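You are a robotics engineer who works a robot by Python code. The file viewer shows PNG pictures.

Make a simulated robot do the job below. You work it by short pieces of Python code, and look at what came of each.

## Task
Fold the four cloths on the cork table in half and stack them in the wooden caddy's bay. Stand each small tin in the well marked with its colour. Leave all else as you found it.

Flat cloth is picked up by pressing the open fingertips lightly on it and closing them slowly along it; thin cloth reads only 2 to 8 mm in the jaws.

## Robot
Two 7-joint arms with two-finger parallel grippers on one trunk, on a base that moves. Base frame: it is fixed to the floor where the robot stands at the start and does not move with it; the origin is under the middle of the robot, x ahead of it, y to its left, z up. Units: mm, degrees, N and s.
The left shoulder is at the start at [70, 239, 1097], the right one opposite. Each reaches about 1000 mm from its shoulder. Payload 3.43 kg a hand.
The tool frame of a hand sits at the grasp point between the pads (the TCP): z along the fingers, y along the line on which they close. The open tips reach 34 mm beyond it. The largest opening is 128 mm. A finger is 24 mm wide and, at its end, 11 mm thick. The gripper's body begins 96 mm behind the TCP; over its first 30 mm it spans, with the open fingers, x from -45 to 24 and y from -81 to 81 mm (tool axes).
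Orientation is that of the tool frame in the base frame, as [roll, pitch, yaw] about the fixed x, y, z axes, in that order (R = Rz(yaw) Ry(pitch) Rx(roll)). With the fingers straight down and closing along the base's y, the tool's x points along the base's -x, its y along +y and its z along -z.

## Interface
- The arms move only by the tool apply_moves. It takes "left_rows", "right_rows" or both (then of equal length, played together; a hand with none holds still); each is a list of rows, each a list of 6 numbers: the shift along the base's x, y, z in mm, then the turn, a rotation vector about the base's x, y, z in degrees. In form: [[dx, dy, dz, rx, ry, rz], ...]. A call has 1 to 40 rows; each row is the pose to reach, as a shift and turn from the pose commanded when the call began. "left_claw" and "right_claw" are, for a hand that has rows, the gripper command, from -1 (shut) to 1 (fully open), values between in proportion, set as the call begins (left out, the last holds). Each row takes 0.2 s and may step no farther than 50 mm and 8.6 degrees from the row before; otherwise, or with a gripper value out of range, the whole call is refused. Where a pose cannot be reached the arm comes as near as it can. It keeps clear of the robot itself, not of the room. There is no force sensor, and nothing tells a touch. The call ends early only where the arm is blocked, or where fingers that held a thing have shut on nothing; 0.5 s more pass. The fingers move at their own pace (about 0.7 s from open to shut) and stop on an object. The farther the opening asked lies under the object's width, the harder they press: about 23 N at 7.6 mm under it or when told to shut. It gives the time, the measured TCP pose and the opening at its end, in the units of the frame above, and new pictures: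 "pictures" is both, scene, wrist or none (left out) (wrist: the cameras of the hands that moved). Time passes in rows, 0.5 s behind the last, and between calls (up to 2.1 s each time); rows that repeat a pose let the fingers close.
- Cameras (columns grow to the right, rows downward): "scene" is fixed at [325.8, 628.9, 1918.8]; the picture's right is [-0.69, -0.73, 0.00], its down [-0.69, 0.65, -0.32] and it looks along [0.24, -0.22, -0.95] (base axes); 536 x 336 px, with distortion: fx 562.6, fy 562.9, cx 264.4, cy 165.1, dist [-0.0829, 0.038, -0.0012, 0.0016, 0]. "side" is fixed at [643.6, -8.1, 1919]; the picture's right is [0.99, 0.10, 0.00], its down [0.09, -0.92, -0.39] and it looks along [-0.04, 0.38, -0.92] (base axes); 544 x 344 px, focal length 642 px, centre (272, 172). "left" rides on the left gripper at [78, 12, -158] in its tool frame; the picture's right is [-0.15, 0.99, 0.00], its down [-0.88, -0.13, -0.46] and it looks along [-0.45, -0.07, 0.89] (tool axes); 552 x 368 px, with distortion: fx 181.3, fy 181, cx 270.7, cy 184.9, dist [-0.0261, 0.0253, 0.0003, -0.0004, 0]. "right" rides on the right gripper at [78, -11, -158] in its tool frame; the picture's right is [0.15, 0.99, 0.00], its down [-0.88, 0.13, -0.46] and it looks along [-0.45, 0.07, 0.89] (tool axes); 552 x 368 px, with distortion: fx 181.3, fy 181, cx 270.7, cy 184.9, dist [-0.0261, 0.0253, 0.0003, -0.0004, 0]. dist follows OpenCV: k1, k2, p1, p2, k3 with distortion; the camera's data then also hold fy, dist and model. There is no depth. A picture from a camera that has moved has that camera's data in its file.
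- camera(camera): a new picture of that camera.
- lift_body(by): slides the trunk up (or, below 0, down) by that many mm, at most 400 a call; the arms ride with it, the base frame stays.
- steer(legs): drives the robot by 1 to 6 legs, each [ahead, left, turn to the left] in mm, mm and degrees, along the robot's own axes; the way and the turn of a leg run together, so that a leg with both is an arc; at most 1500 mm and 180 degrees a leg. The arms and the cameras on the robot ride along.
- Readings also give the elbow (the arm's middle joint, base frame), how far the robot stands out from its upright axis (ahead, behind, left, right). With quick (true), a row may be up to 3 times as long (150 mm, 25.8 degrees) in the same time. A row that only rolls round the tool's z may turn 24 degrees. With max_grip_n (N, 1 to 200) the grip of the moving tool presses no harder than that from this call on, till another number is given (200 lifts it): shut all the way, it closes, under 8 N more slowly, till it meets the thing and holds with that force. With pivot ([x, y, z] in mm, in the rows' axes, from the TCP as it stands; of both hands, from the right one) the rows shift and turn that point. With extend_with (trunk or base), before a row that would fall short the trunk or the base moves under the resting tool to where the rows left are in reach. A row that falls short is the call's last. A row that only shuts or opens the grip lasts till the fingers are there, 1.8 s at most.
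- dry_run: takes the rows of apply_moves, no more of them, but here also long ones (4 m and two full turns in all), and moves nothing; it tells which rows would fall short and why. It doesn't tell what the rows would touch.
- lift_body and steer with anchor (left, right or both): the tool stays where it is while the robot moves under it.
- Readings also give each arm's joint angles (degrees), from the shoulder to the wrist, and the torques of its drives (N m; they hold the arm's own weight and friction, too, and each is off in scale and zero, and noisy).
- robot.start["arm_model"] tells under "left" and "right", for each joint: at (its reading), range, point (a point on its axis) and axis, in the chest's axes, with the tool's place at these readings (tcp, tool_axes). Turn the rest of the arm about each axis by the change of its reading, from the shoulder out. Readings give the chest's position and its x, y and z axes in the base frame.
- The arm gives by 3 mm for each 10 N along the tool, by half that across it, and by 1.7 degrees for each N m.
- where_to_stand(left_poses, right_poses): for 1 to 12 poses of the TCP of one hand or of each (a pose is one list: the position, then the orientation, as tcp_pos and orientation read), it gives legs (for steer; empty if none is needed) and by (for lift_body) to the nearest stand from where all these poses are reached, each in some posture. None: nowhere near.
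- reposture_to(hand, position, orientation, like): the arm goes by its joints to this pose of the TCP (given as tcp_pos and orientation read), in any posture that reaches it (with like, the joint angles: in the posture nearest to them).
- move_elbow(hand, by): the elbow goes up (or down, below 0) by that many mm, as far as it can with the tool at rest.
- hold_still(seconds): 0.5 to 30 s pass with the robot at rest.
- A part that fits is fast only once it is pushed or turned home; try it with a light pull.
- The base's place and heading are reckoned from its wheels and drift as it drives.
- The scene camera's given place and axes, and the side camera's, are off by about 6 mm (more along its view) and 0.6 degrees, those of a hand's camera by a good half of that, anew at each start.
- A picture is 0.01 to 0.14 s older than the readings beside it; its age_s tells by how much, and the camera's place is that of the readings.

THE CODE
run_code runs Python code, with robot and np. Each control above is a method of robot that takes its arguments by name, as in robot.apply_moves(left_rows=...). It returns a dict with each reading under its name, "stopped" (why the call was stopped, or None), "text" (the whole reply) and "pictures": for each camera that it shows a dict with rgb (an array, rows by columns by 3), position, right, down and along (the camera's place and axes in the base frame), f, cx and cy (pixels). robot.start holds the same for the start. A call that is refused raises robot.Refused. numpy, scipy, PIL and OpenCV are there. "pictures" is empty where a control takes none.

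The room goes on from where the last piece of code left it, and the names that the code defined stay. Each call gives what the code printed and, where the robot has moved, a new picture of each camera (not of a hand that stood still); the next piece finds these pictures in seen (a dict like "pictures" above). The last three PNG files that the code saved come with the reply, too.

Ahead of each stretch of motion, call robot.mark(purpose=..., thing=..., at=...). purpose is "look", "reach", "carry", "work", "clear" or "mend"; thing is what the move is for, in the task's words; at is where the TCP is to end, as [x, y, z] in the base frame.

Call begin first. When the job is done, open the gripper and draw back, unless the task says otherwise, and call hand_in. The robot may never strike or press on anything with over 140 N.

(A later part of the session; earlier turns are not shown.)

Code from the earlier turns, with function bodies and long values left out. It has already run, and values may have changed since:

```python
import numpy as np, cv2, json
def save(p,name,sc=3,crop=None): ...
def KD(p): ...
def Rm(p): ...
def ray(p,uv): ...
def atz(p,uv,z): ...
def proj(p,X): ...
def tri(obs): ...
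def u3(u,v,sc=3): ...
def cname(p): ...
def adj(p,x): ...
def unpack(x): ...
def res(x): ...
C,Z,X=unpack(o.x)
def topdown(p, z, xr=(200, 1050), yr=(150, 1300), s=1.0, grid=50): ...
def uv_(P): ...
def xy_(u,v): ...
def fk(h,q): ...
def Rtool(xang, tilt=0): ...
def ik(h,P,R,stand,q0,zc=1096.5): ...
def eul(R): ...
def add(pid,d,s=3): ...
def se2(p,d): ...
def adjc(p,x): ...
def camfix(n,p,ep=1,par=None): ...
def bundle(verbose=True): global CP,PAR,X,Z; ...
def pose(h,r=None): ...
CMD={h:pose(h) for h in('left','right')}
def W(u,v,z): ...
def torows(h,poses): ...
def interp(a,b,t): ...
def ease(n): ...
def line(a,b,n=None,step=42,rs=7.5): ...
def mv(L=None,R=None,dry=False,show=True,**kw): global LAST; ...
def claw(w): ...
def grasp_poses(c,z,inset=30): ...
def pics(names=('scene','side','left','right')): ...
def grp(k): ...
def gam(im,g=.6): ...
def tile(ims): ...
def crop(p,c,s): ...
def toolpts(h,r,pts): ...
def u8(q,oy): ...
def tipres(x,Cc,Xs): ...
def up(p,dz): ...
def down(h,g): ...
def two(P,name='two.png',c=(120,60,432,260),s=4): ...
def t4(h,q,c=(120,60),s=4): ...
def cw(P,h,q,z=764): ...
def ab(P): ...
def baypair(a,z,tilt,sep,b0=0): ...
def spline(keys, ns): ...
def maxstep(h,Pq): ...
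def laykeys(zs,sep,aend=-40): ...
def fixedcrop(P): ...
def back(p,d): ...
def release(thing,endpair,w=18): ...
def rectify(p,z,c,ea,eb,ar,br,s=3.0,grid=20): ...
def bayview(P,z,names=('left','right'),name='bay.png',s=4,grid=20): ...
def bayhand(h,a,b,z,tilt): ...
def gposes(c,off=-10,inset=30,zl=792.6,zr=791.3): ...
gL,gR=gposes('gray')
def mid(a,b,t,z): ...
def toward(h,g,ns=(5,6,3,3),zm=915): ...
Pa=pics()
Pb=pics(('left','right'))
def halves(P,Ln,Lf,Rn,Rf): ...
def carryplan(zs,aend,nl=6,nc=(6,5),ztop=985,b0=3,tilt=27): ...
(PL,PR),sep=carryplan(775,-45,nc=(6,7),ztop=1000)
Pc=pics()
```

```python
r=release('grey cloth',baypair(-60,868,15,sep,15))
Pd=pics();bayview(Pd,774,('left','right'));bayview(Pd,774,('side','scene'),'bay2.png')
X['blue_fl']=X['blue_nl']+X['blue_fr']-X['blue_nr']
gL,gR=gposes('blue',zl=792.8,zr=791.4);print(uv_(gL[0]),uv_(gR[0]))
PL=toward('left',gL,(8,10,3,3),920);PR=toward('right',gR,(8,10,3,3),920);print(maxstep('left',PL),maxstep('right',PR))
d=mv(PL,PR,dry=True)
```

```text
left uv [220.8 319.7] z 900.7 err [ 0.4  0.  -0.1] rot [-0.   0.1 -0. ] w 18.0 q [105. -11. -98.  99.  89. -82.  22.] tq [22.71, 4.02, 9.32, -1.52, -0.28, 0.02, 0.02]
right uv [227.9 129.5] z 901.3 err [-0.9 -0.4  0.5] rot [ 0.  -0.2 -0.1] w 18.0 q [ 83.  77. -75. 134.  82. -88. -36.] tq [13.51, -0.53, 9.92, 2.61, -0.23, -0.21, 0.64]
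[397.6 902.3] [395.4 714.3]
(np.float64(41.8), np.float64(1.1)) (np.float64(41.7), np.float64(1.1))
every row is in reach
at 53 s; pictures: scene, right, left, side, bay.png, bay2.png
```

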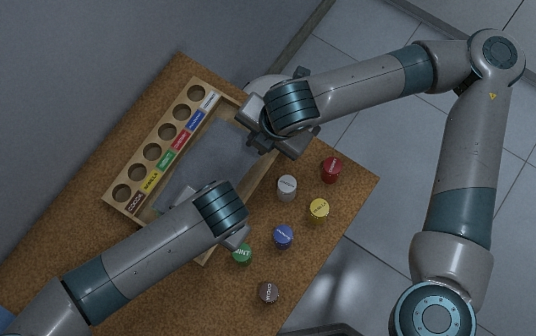

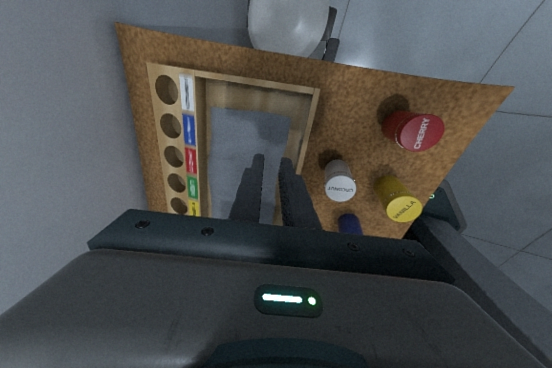

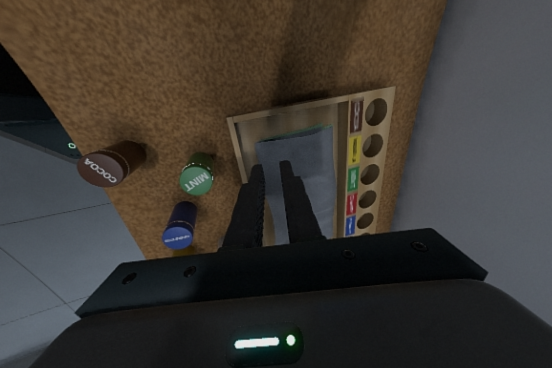

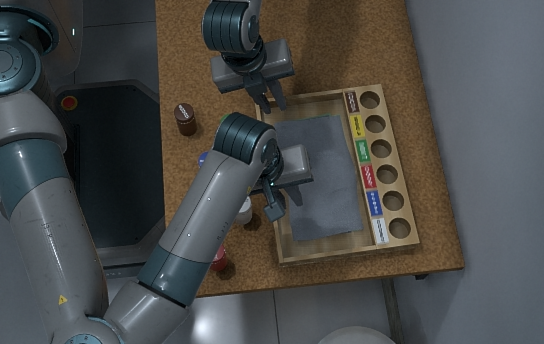

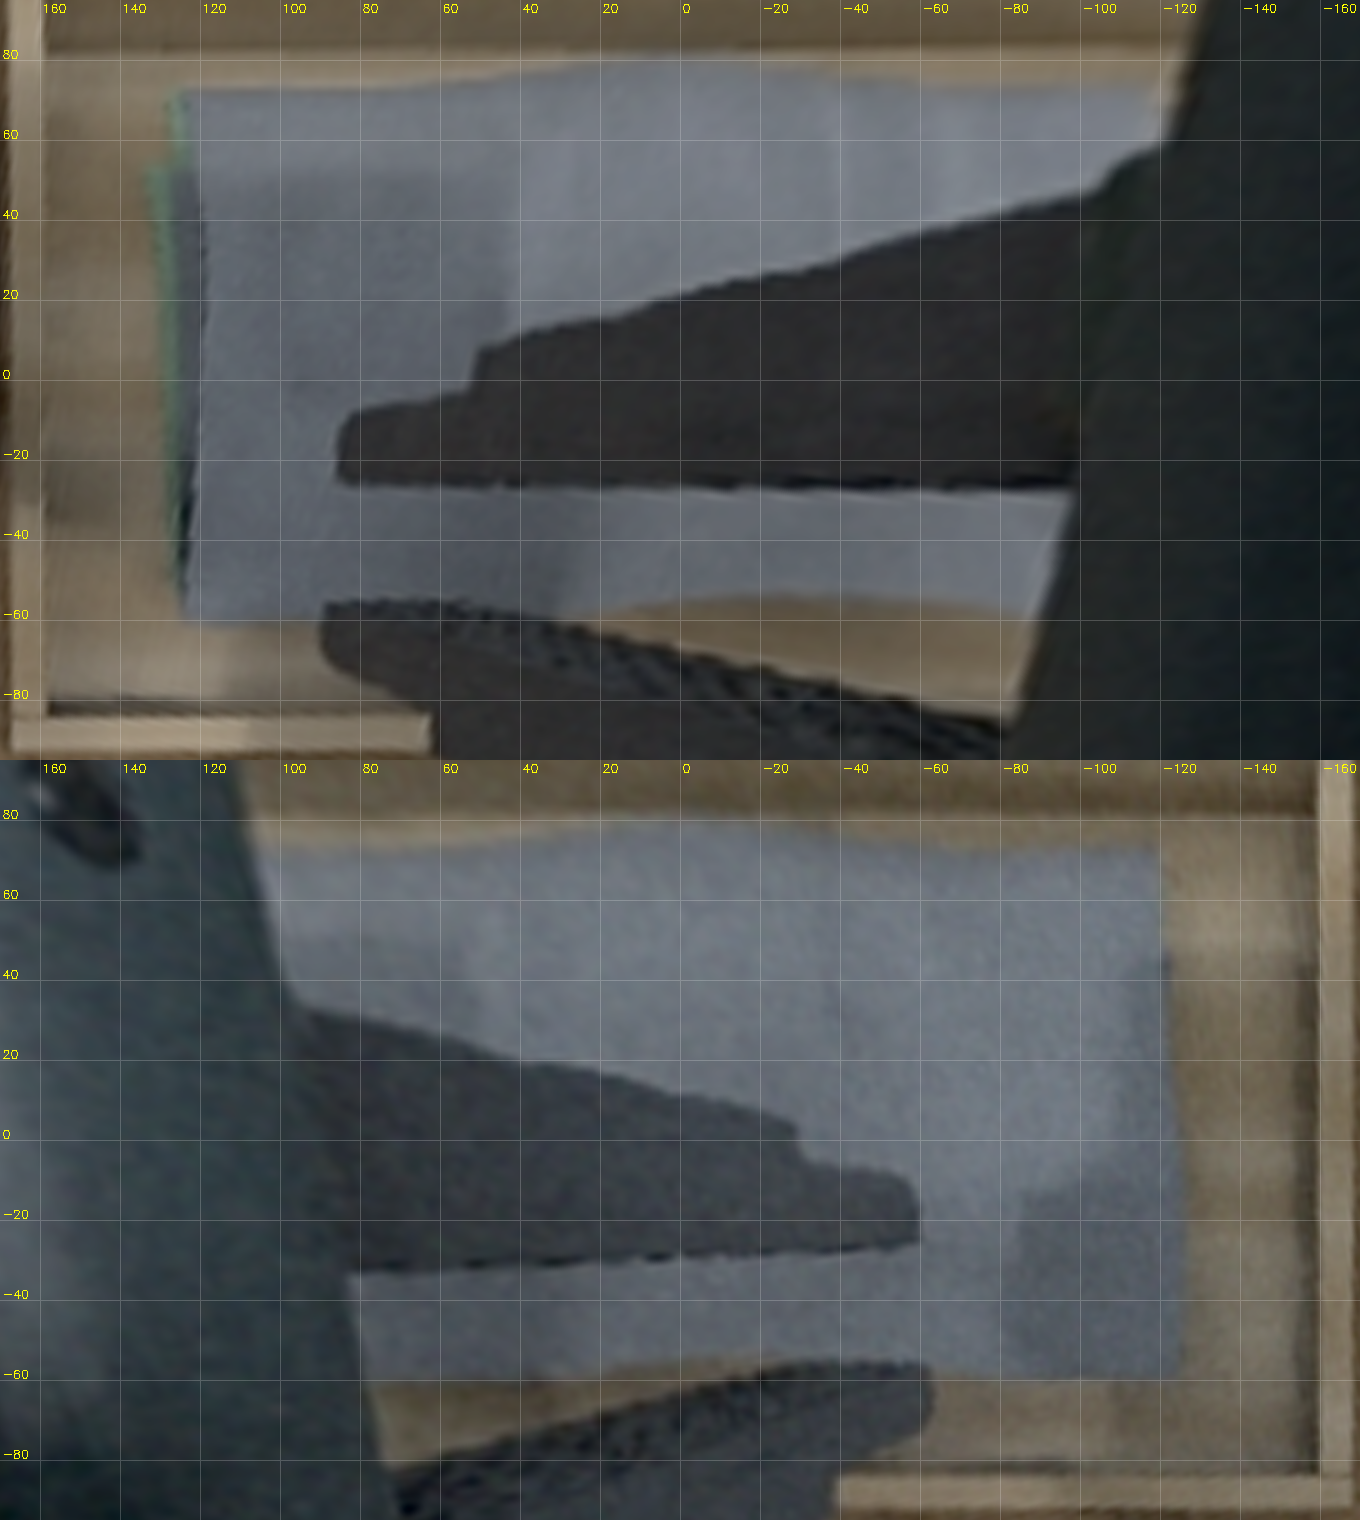

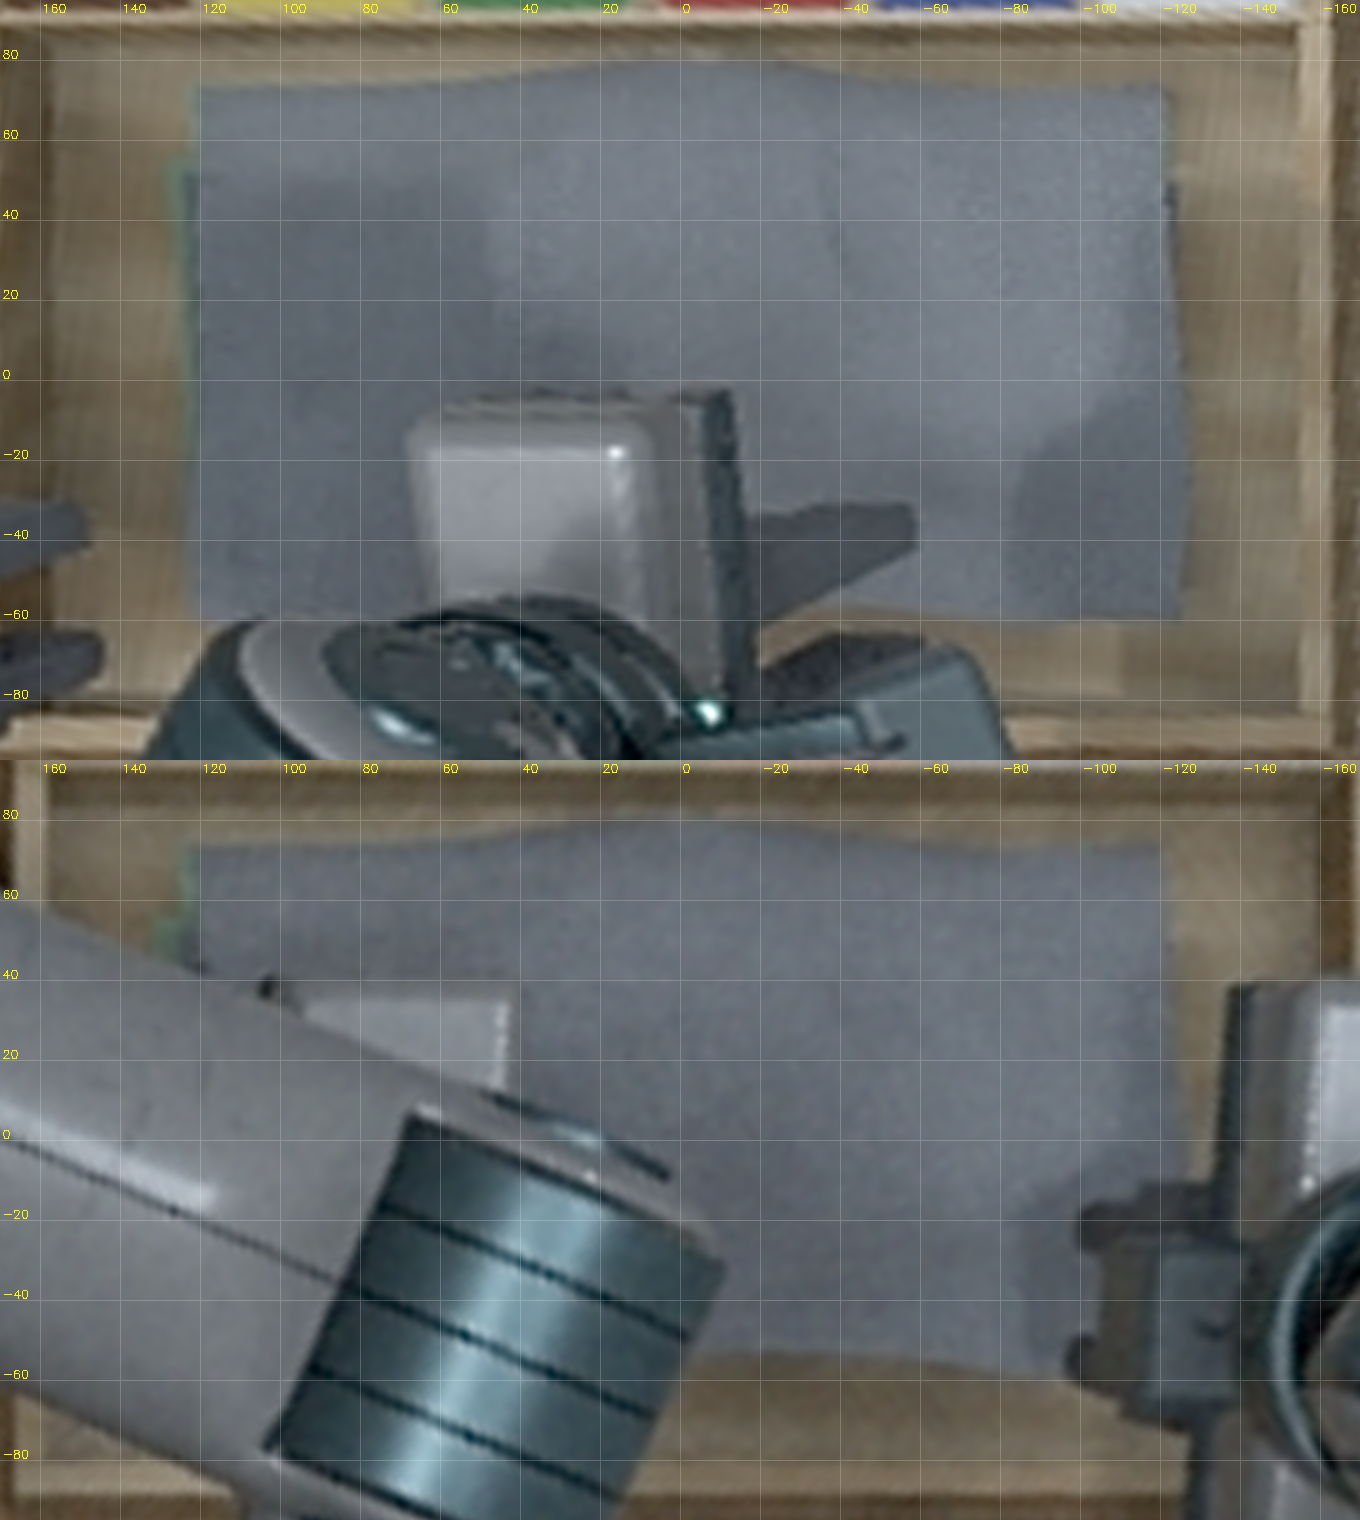

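```python
robot.mark(purpose='reach',thing='blue cloth',at=[float(a) for a in gL[0]])
r=mv(PL,PR,left_claw=claw(45),right_claw=claw(45))
Pa=pics();two(Pa)
```

```text
left uv [397.6 904.1] z 796.9 err [-0.4  1.9  4.1] rot [ 0.1 -0.2  0.2] w 45.0 q [  94.   51. -106.   89.   92.  -77.  -54.] tq [19.48, -2.38, 6.82, 0.25, -0.1, 0.27, 0.0]
right uv [394.5 716.5] z 795.4 err [-1.4  2.   4. ] rot [-0.1 -0.1  0.1] w 45.0 q [ 82. -15. -87.  51.  80. -89. -23.] tq [24.08, -3.55, 6.69, 3.91, -0.19, -0.51, 0.57]
at 59 s; pictures: scene, right, left, side, two.png
```

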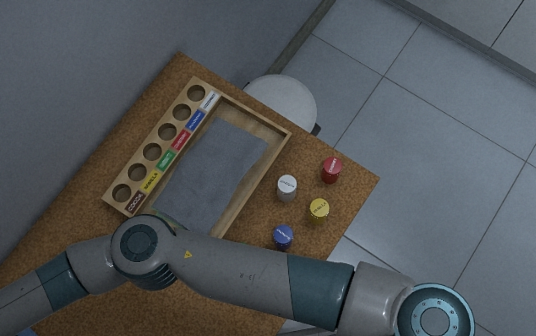

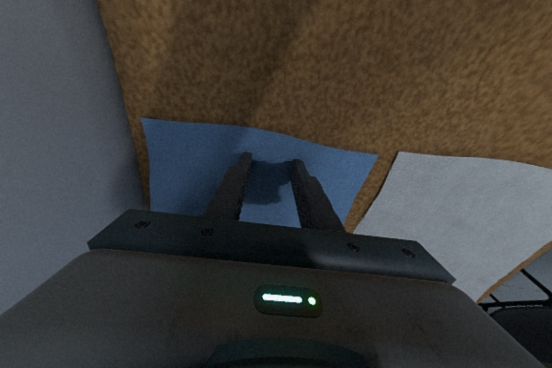

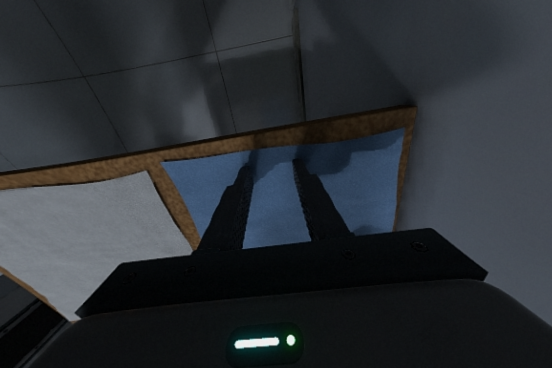

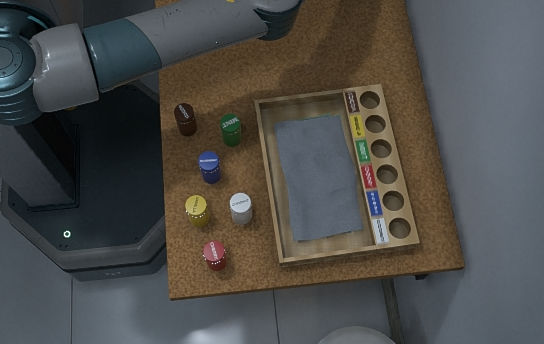

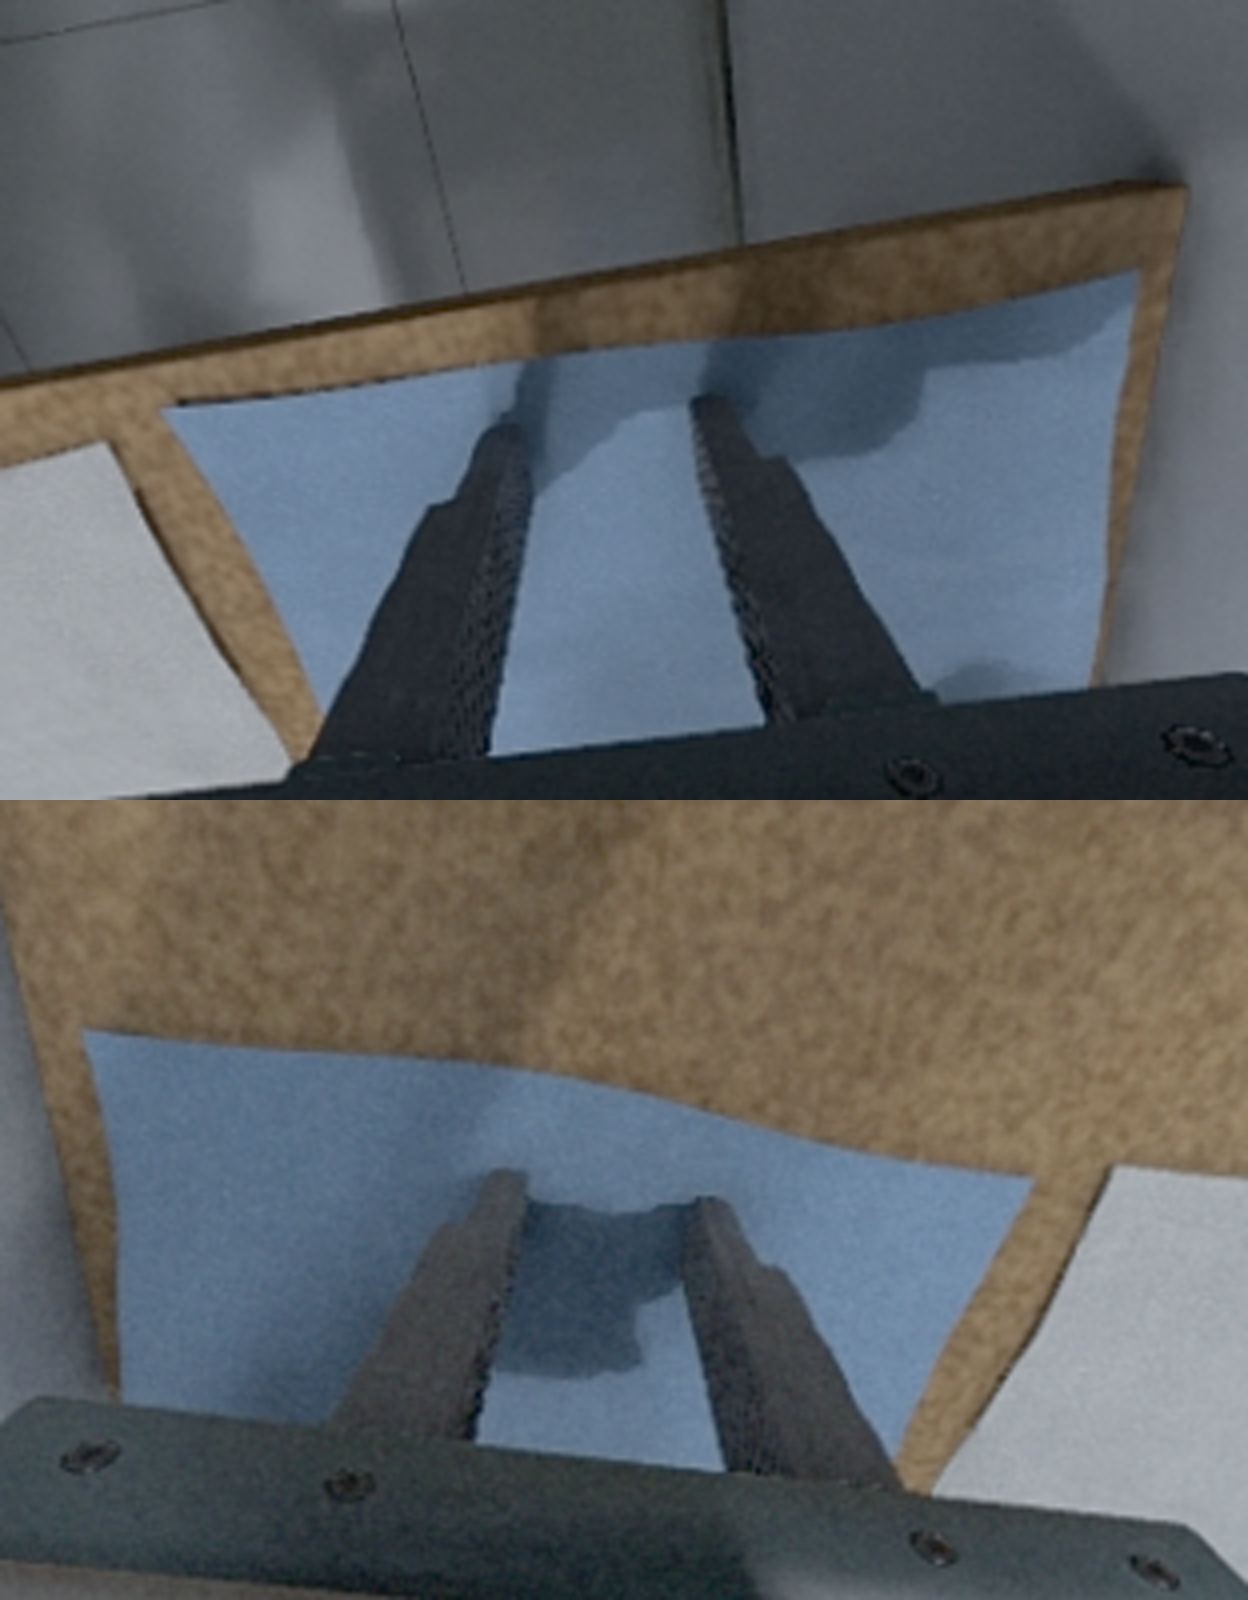

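```python
robot.mark(purpose='work',thing='fold the blue cloth',at=[float(a) for a in gL[0]])
r=mv([gL]*4,[gR]*4,left_claw=-1,right_claw=-1,max_grip_n=13)
Pb=pics(('left','right'));two(Pb)
```

```text
left uv [399.  903.9] z 796.9 err [1.  1.9 4.1] rot [ 0.1 -0.5  0.1] w 2.2 q [  94.   51. -105.   89.   92.  -77.  -54.] tq [19.02, -0.49, 5.65, 0.99, 0.11, -0.09, 0.05]
right uv [394.3 716.6] z 795.4 err [-1.6  2.1  4. ] rot [-0.   0.1  0.1] w 2.2 q [ 82. -15. -86.  51.  80. -89. -24.] tq [24.43, -3.01, 6.46, 3.86, -0.36, -0.14, 0.52]
at 62 s; pictures: scene, right, left, side, two.png
```

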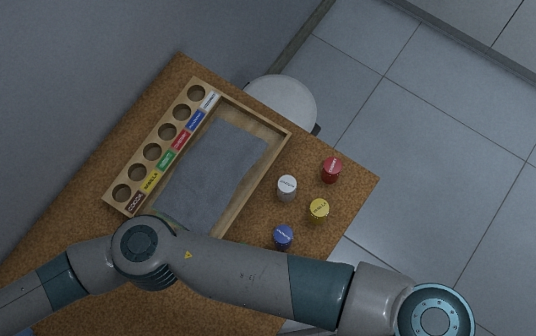

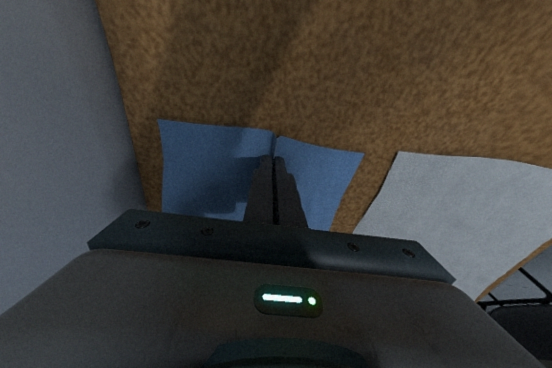

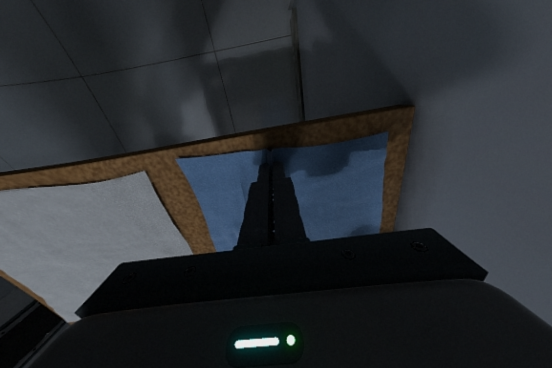

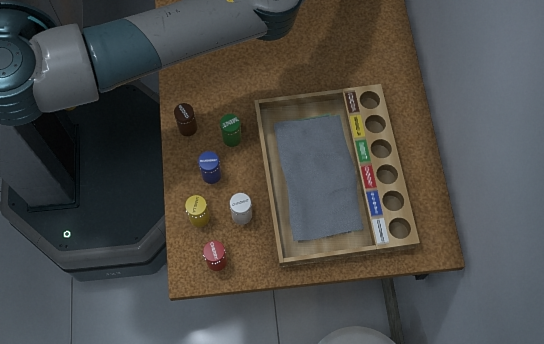

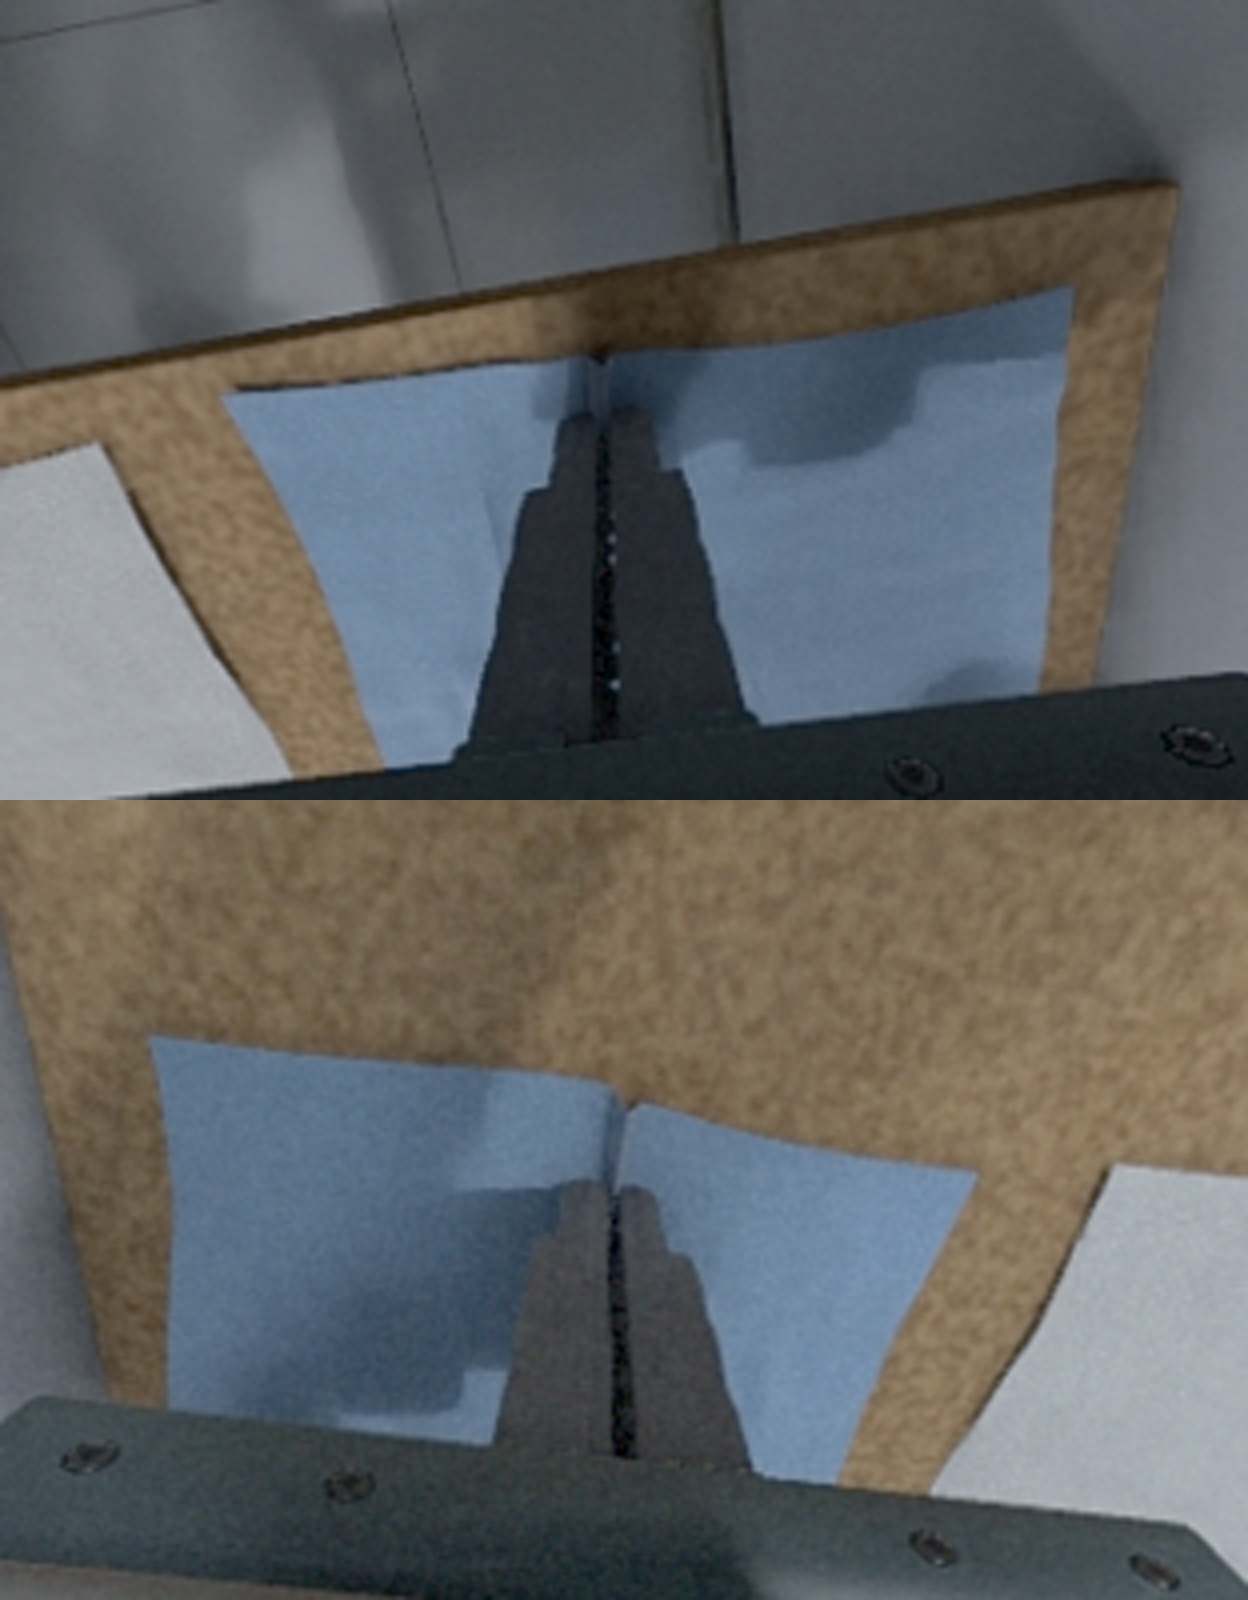

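```python
halves(Pb,(222,396),(1075,286),(978,1172),(149,1036))
(PL,PR),sep=carryplan(778,-45,nc=(8,9),ztop=975,b0=4)
print(maxstep('left',PL),maxstep('right',PR),len(PL))
d=mv(PL,PR,dry=True)
if 'every row' in d['text']:
    robot.mark(purpose='carry',thing='blue cloth into the bay',at=[float(a) for a in PL[-1][0]])
    r=mv(PL,PR,max_grip_n=200,left_claw=-1,right_claw=-1)
    Pc=pics();two(Pc,c=(90,40,462,260),s=3.4);bayview(Pc,777,('side','scene'))
```

```text
left [300.6 936.1] [521.3 928.9] near 98.4 far 122.2
right [296.1 687.4] [513.7 681.5] near 98.2 far 119.4
(np.float64(46.4), np.float64(1.9)) (np.float64(46.6), np.float64(1.9)) 36
every row is in reach
left uv [229.8 309.1] z 820.6 err [0.4 0.4 0.3] rot [ 0.   0.2 -0.2] w 1.8 q [ 104.  -18. -111.  100.   75.  -77.   34.] tq [21.76, 4.58, 7.49, -0.57, -0.31, -0.32, 0.05]
right uv [237.  120.4] z 821.3 err [-0.9  0.8  1. ] rot [-0.1 -0.  -0.1] w 2.2 q [ 68.  82. -79. 138.  57. -70. -31.] tq [11.66, 4.99, 9.2, 3.94, -0.76, -0.29, 0.63]
at 70 s; pictures: scene, right, left, side, two.png, bay.png
```

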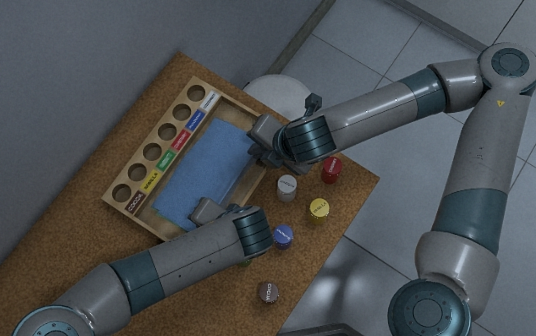

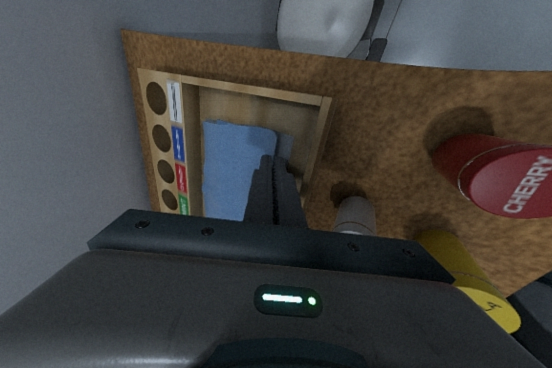

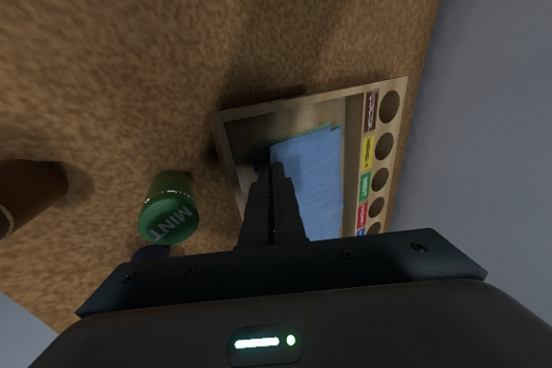

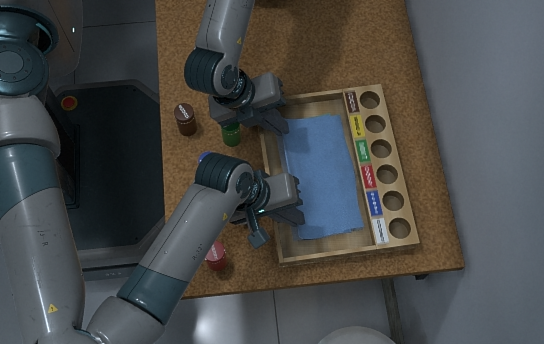

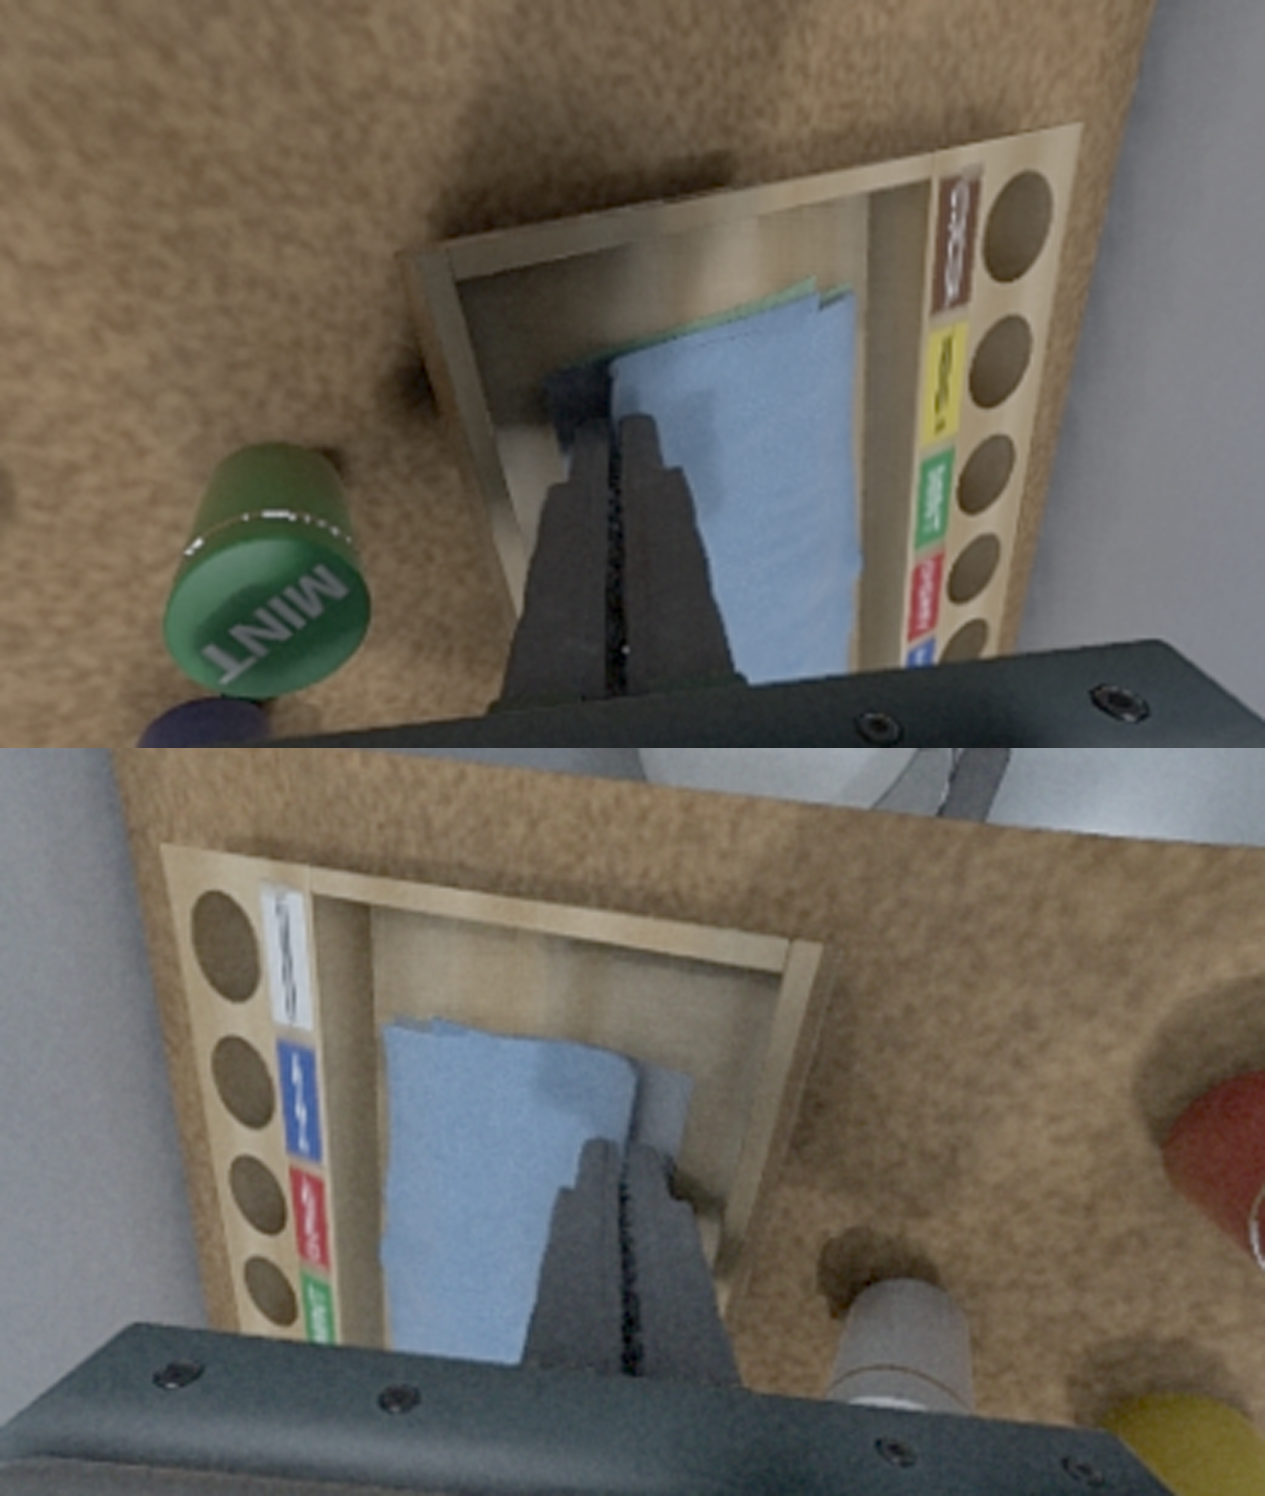

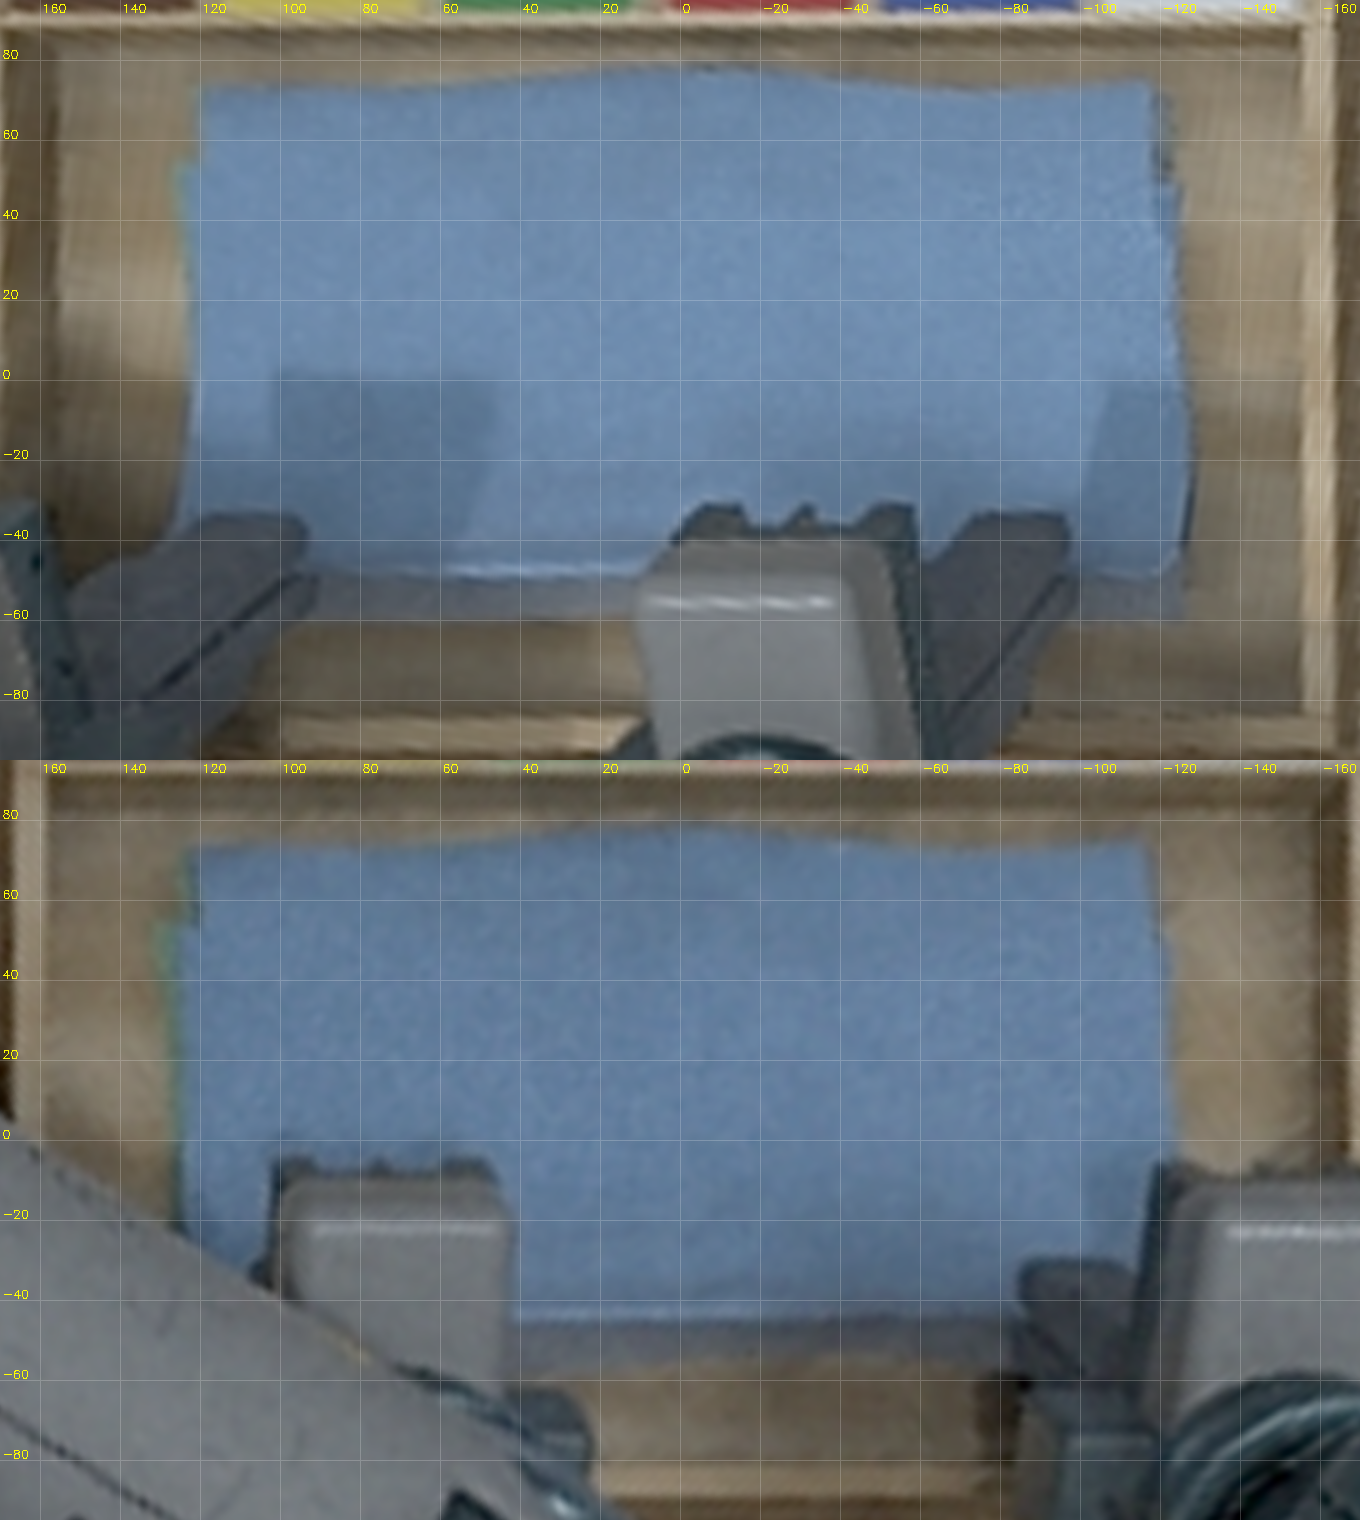

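```python
r=release('blue cloth',baypair(-60,868,15,sep,15))
Pd=pics();bayview(Pd,777,('left','right'));bayview(Pd,777,('side','scene'),'bay2.png')
gL,gR=gposes('white',zl=792.3,zr=791.3);print(uv_(gL[0]),uv_(gR[0]))
PL=toward('left',gL,(8,10,3,3),920);PR=toward('right',gR,(8,10,3,3),920);print(maxstep('left',PL),maxstep('right',PR))
d=mv(PL,PR,dry=True)
```

```text
left uv [220.9 319.4] z 901.0 err [0.4 0.1 0.2] rot [0.2 0.1 0.1] w 18.0 q [ 108.  -12. -100.   99.   91.  -79.   22.] tq [22.89, 5.78, 8.68, -1.98, -0.36, 0.08, 0.01]
right uv [228.  130.3] z 902.0 err [-0.8  0.   1.2] rot [-0.   0.2 -0. ] w 18.0 q [ 83.  77. -74. 133.  82. -88. -36.] tq [14.06, -0.3, 10.28, 2.18, -0.21, -0.3, 0.57]
[124.3 900.3] [123.  712.2]
(np.float64(40.4), np.float64(1.0)) (np.float64(40.6), np.float64(1.0))
every row is in reach
at 72 s; pictures: scene, right, left, side, bay.png, bay2.png
```

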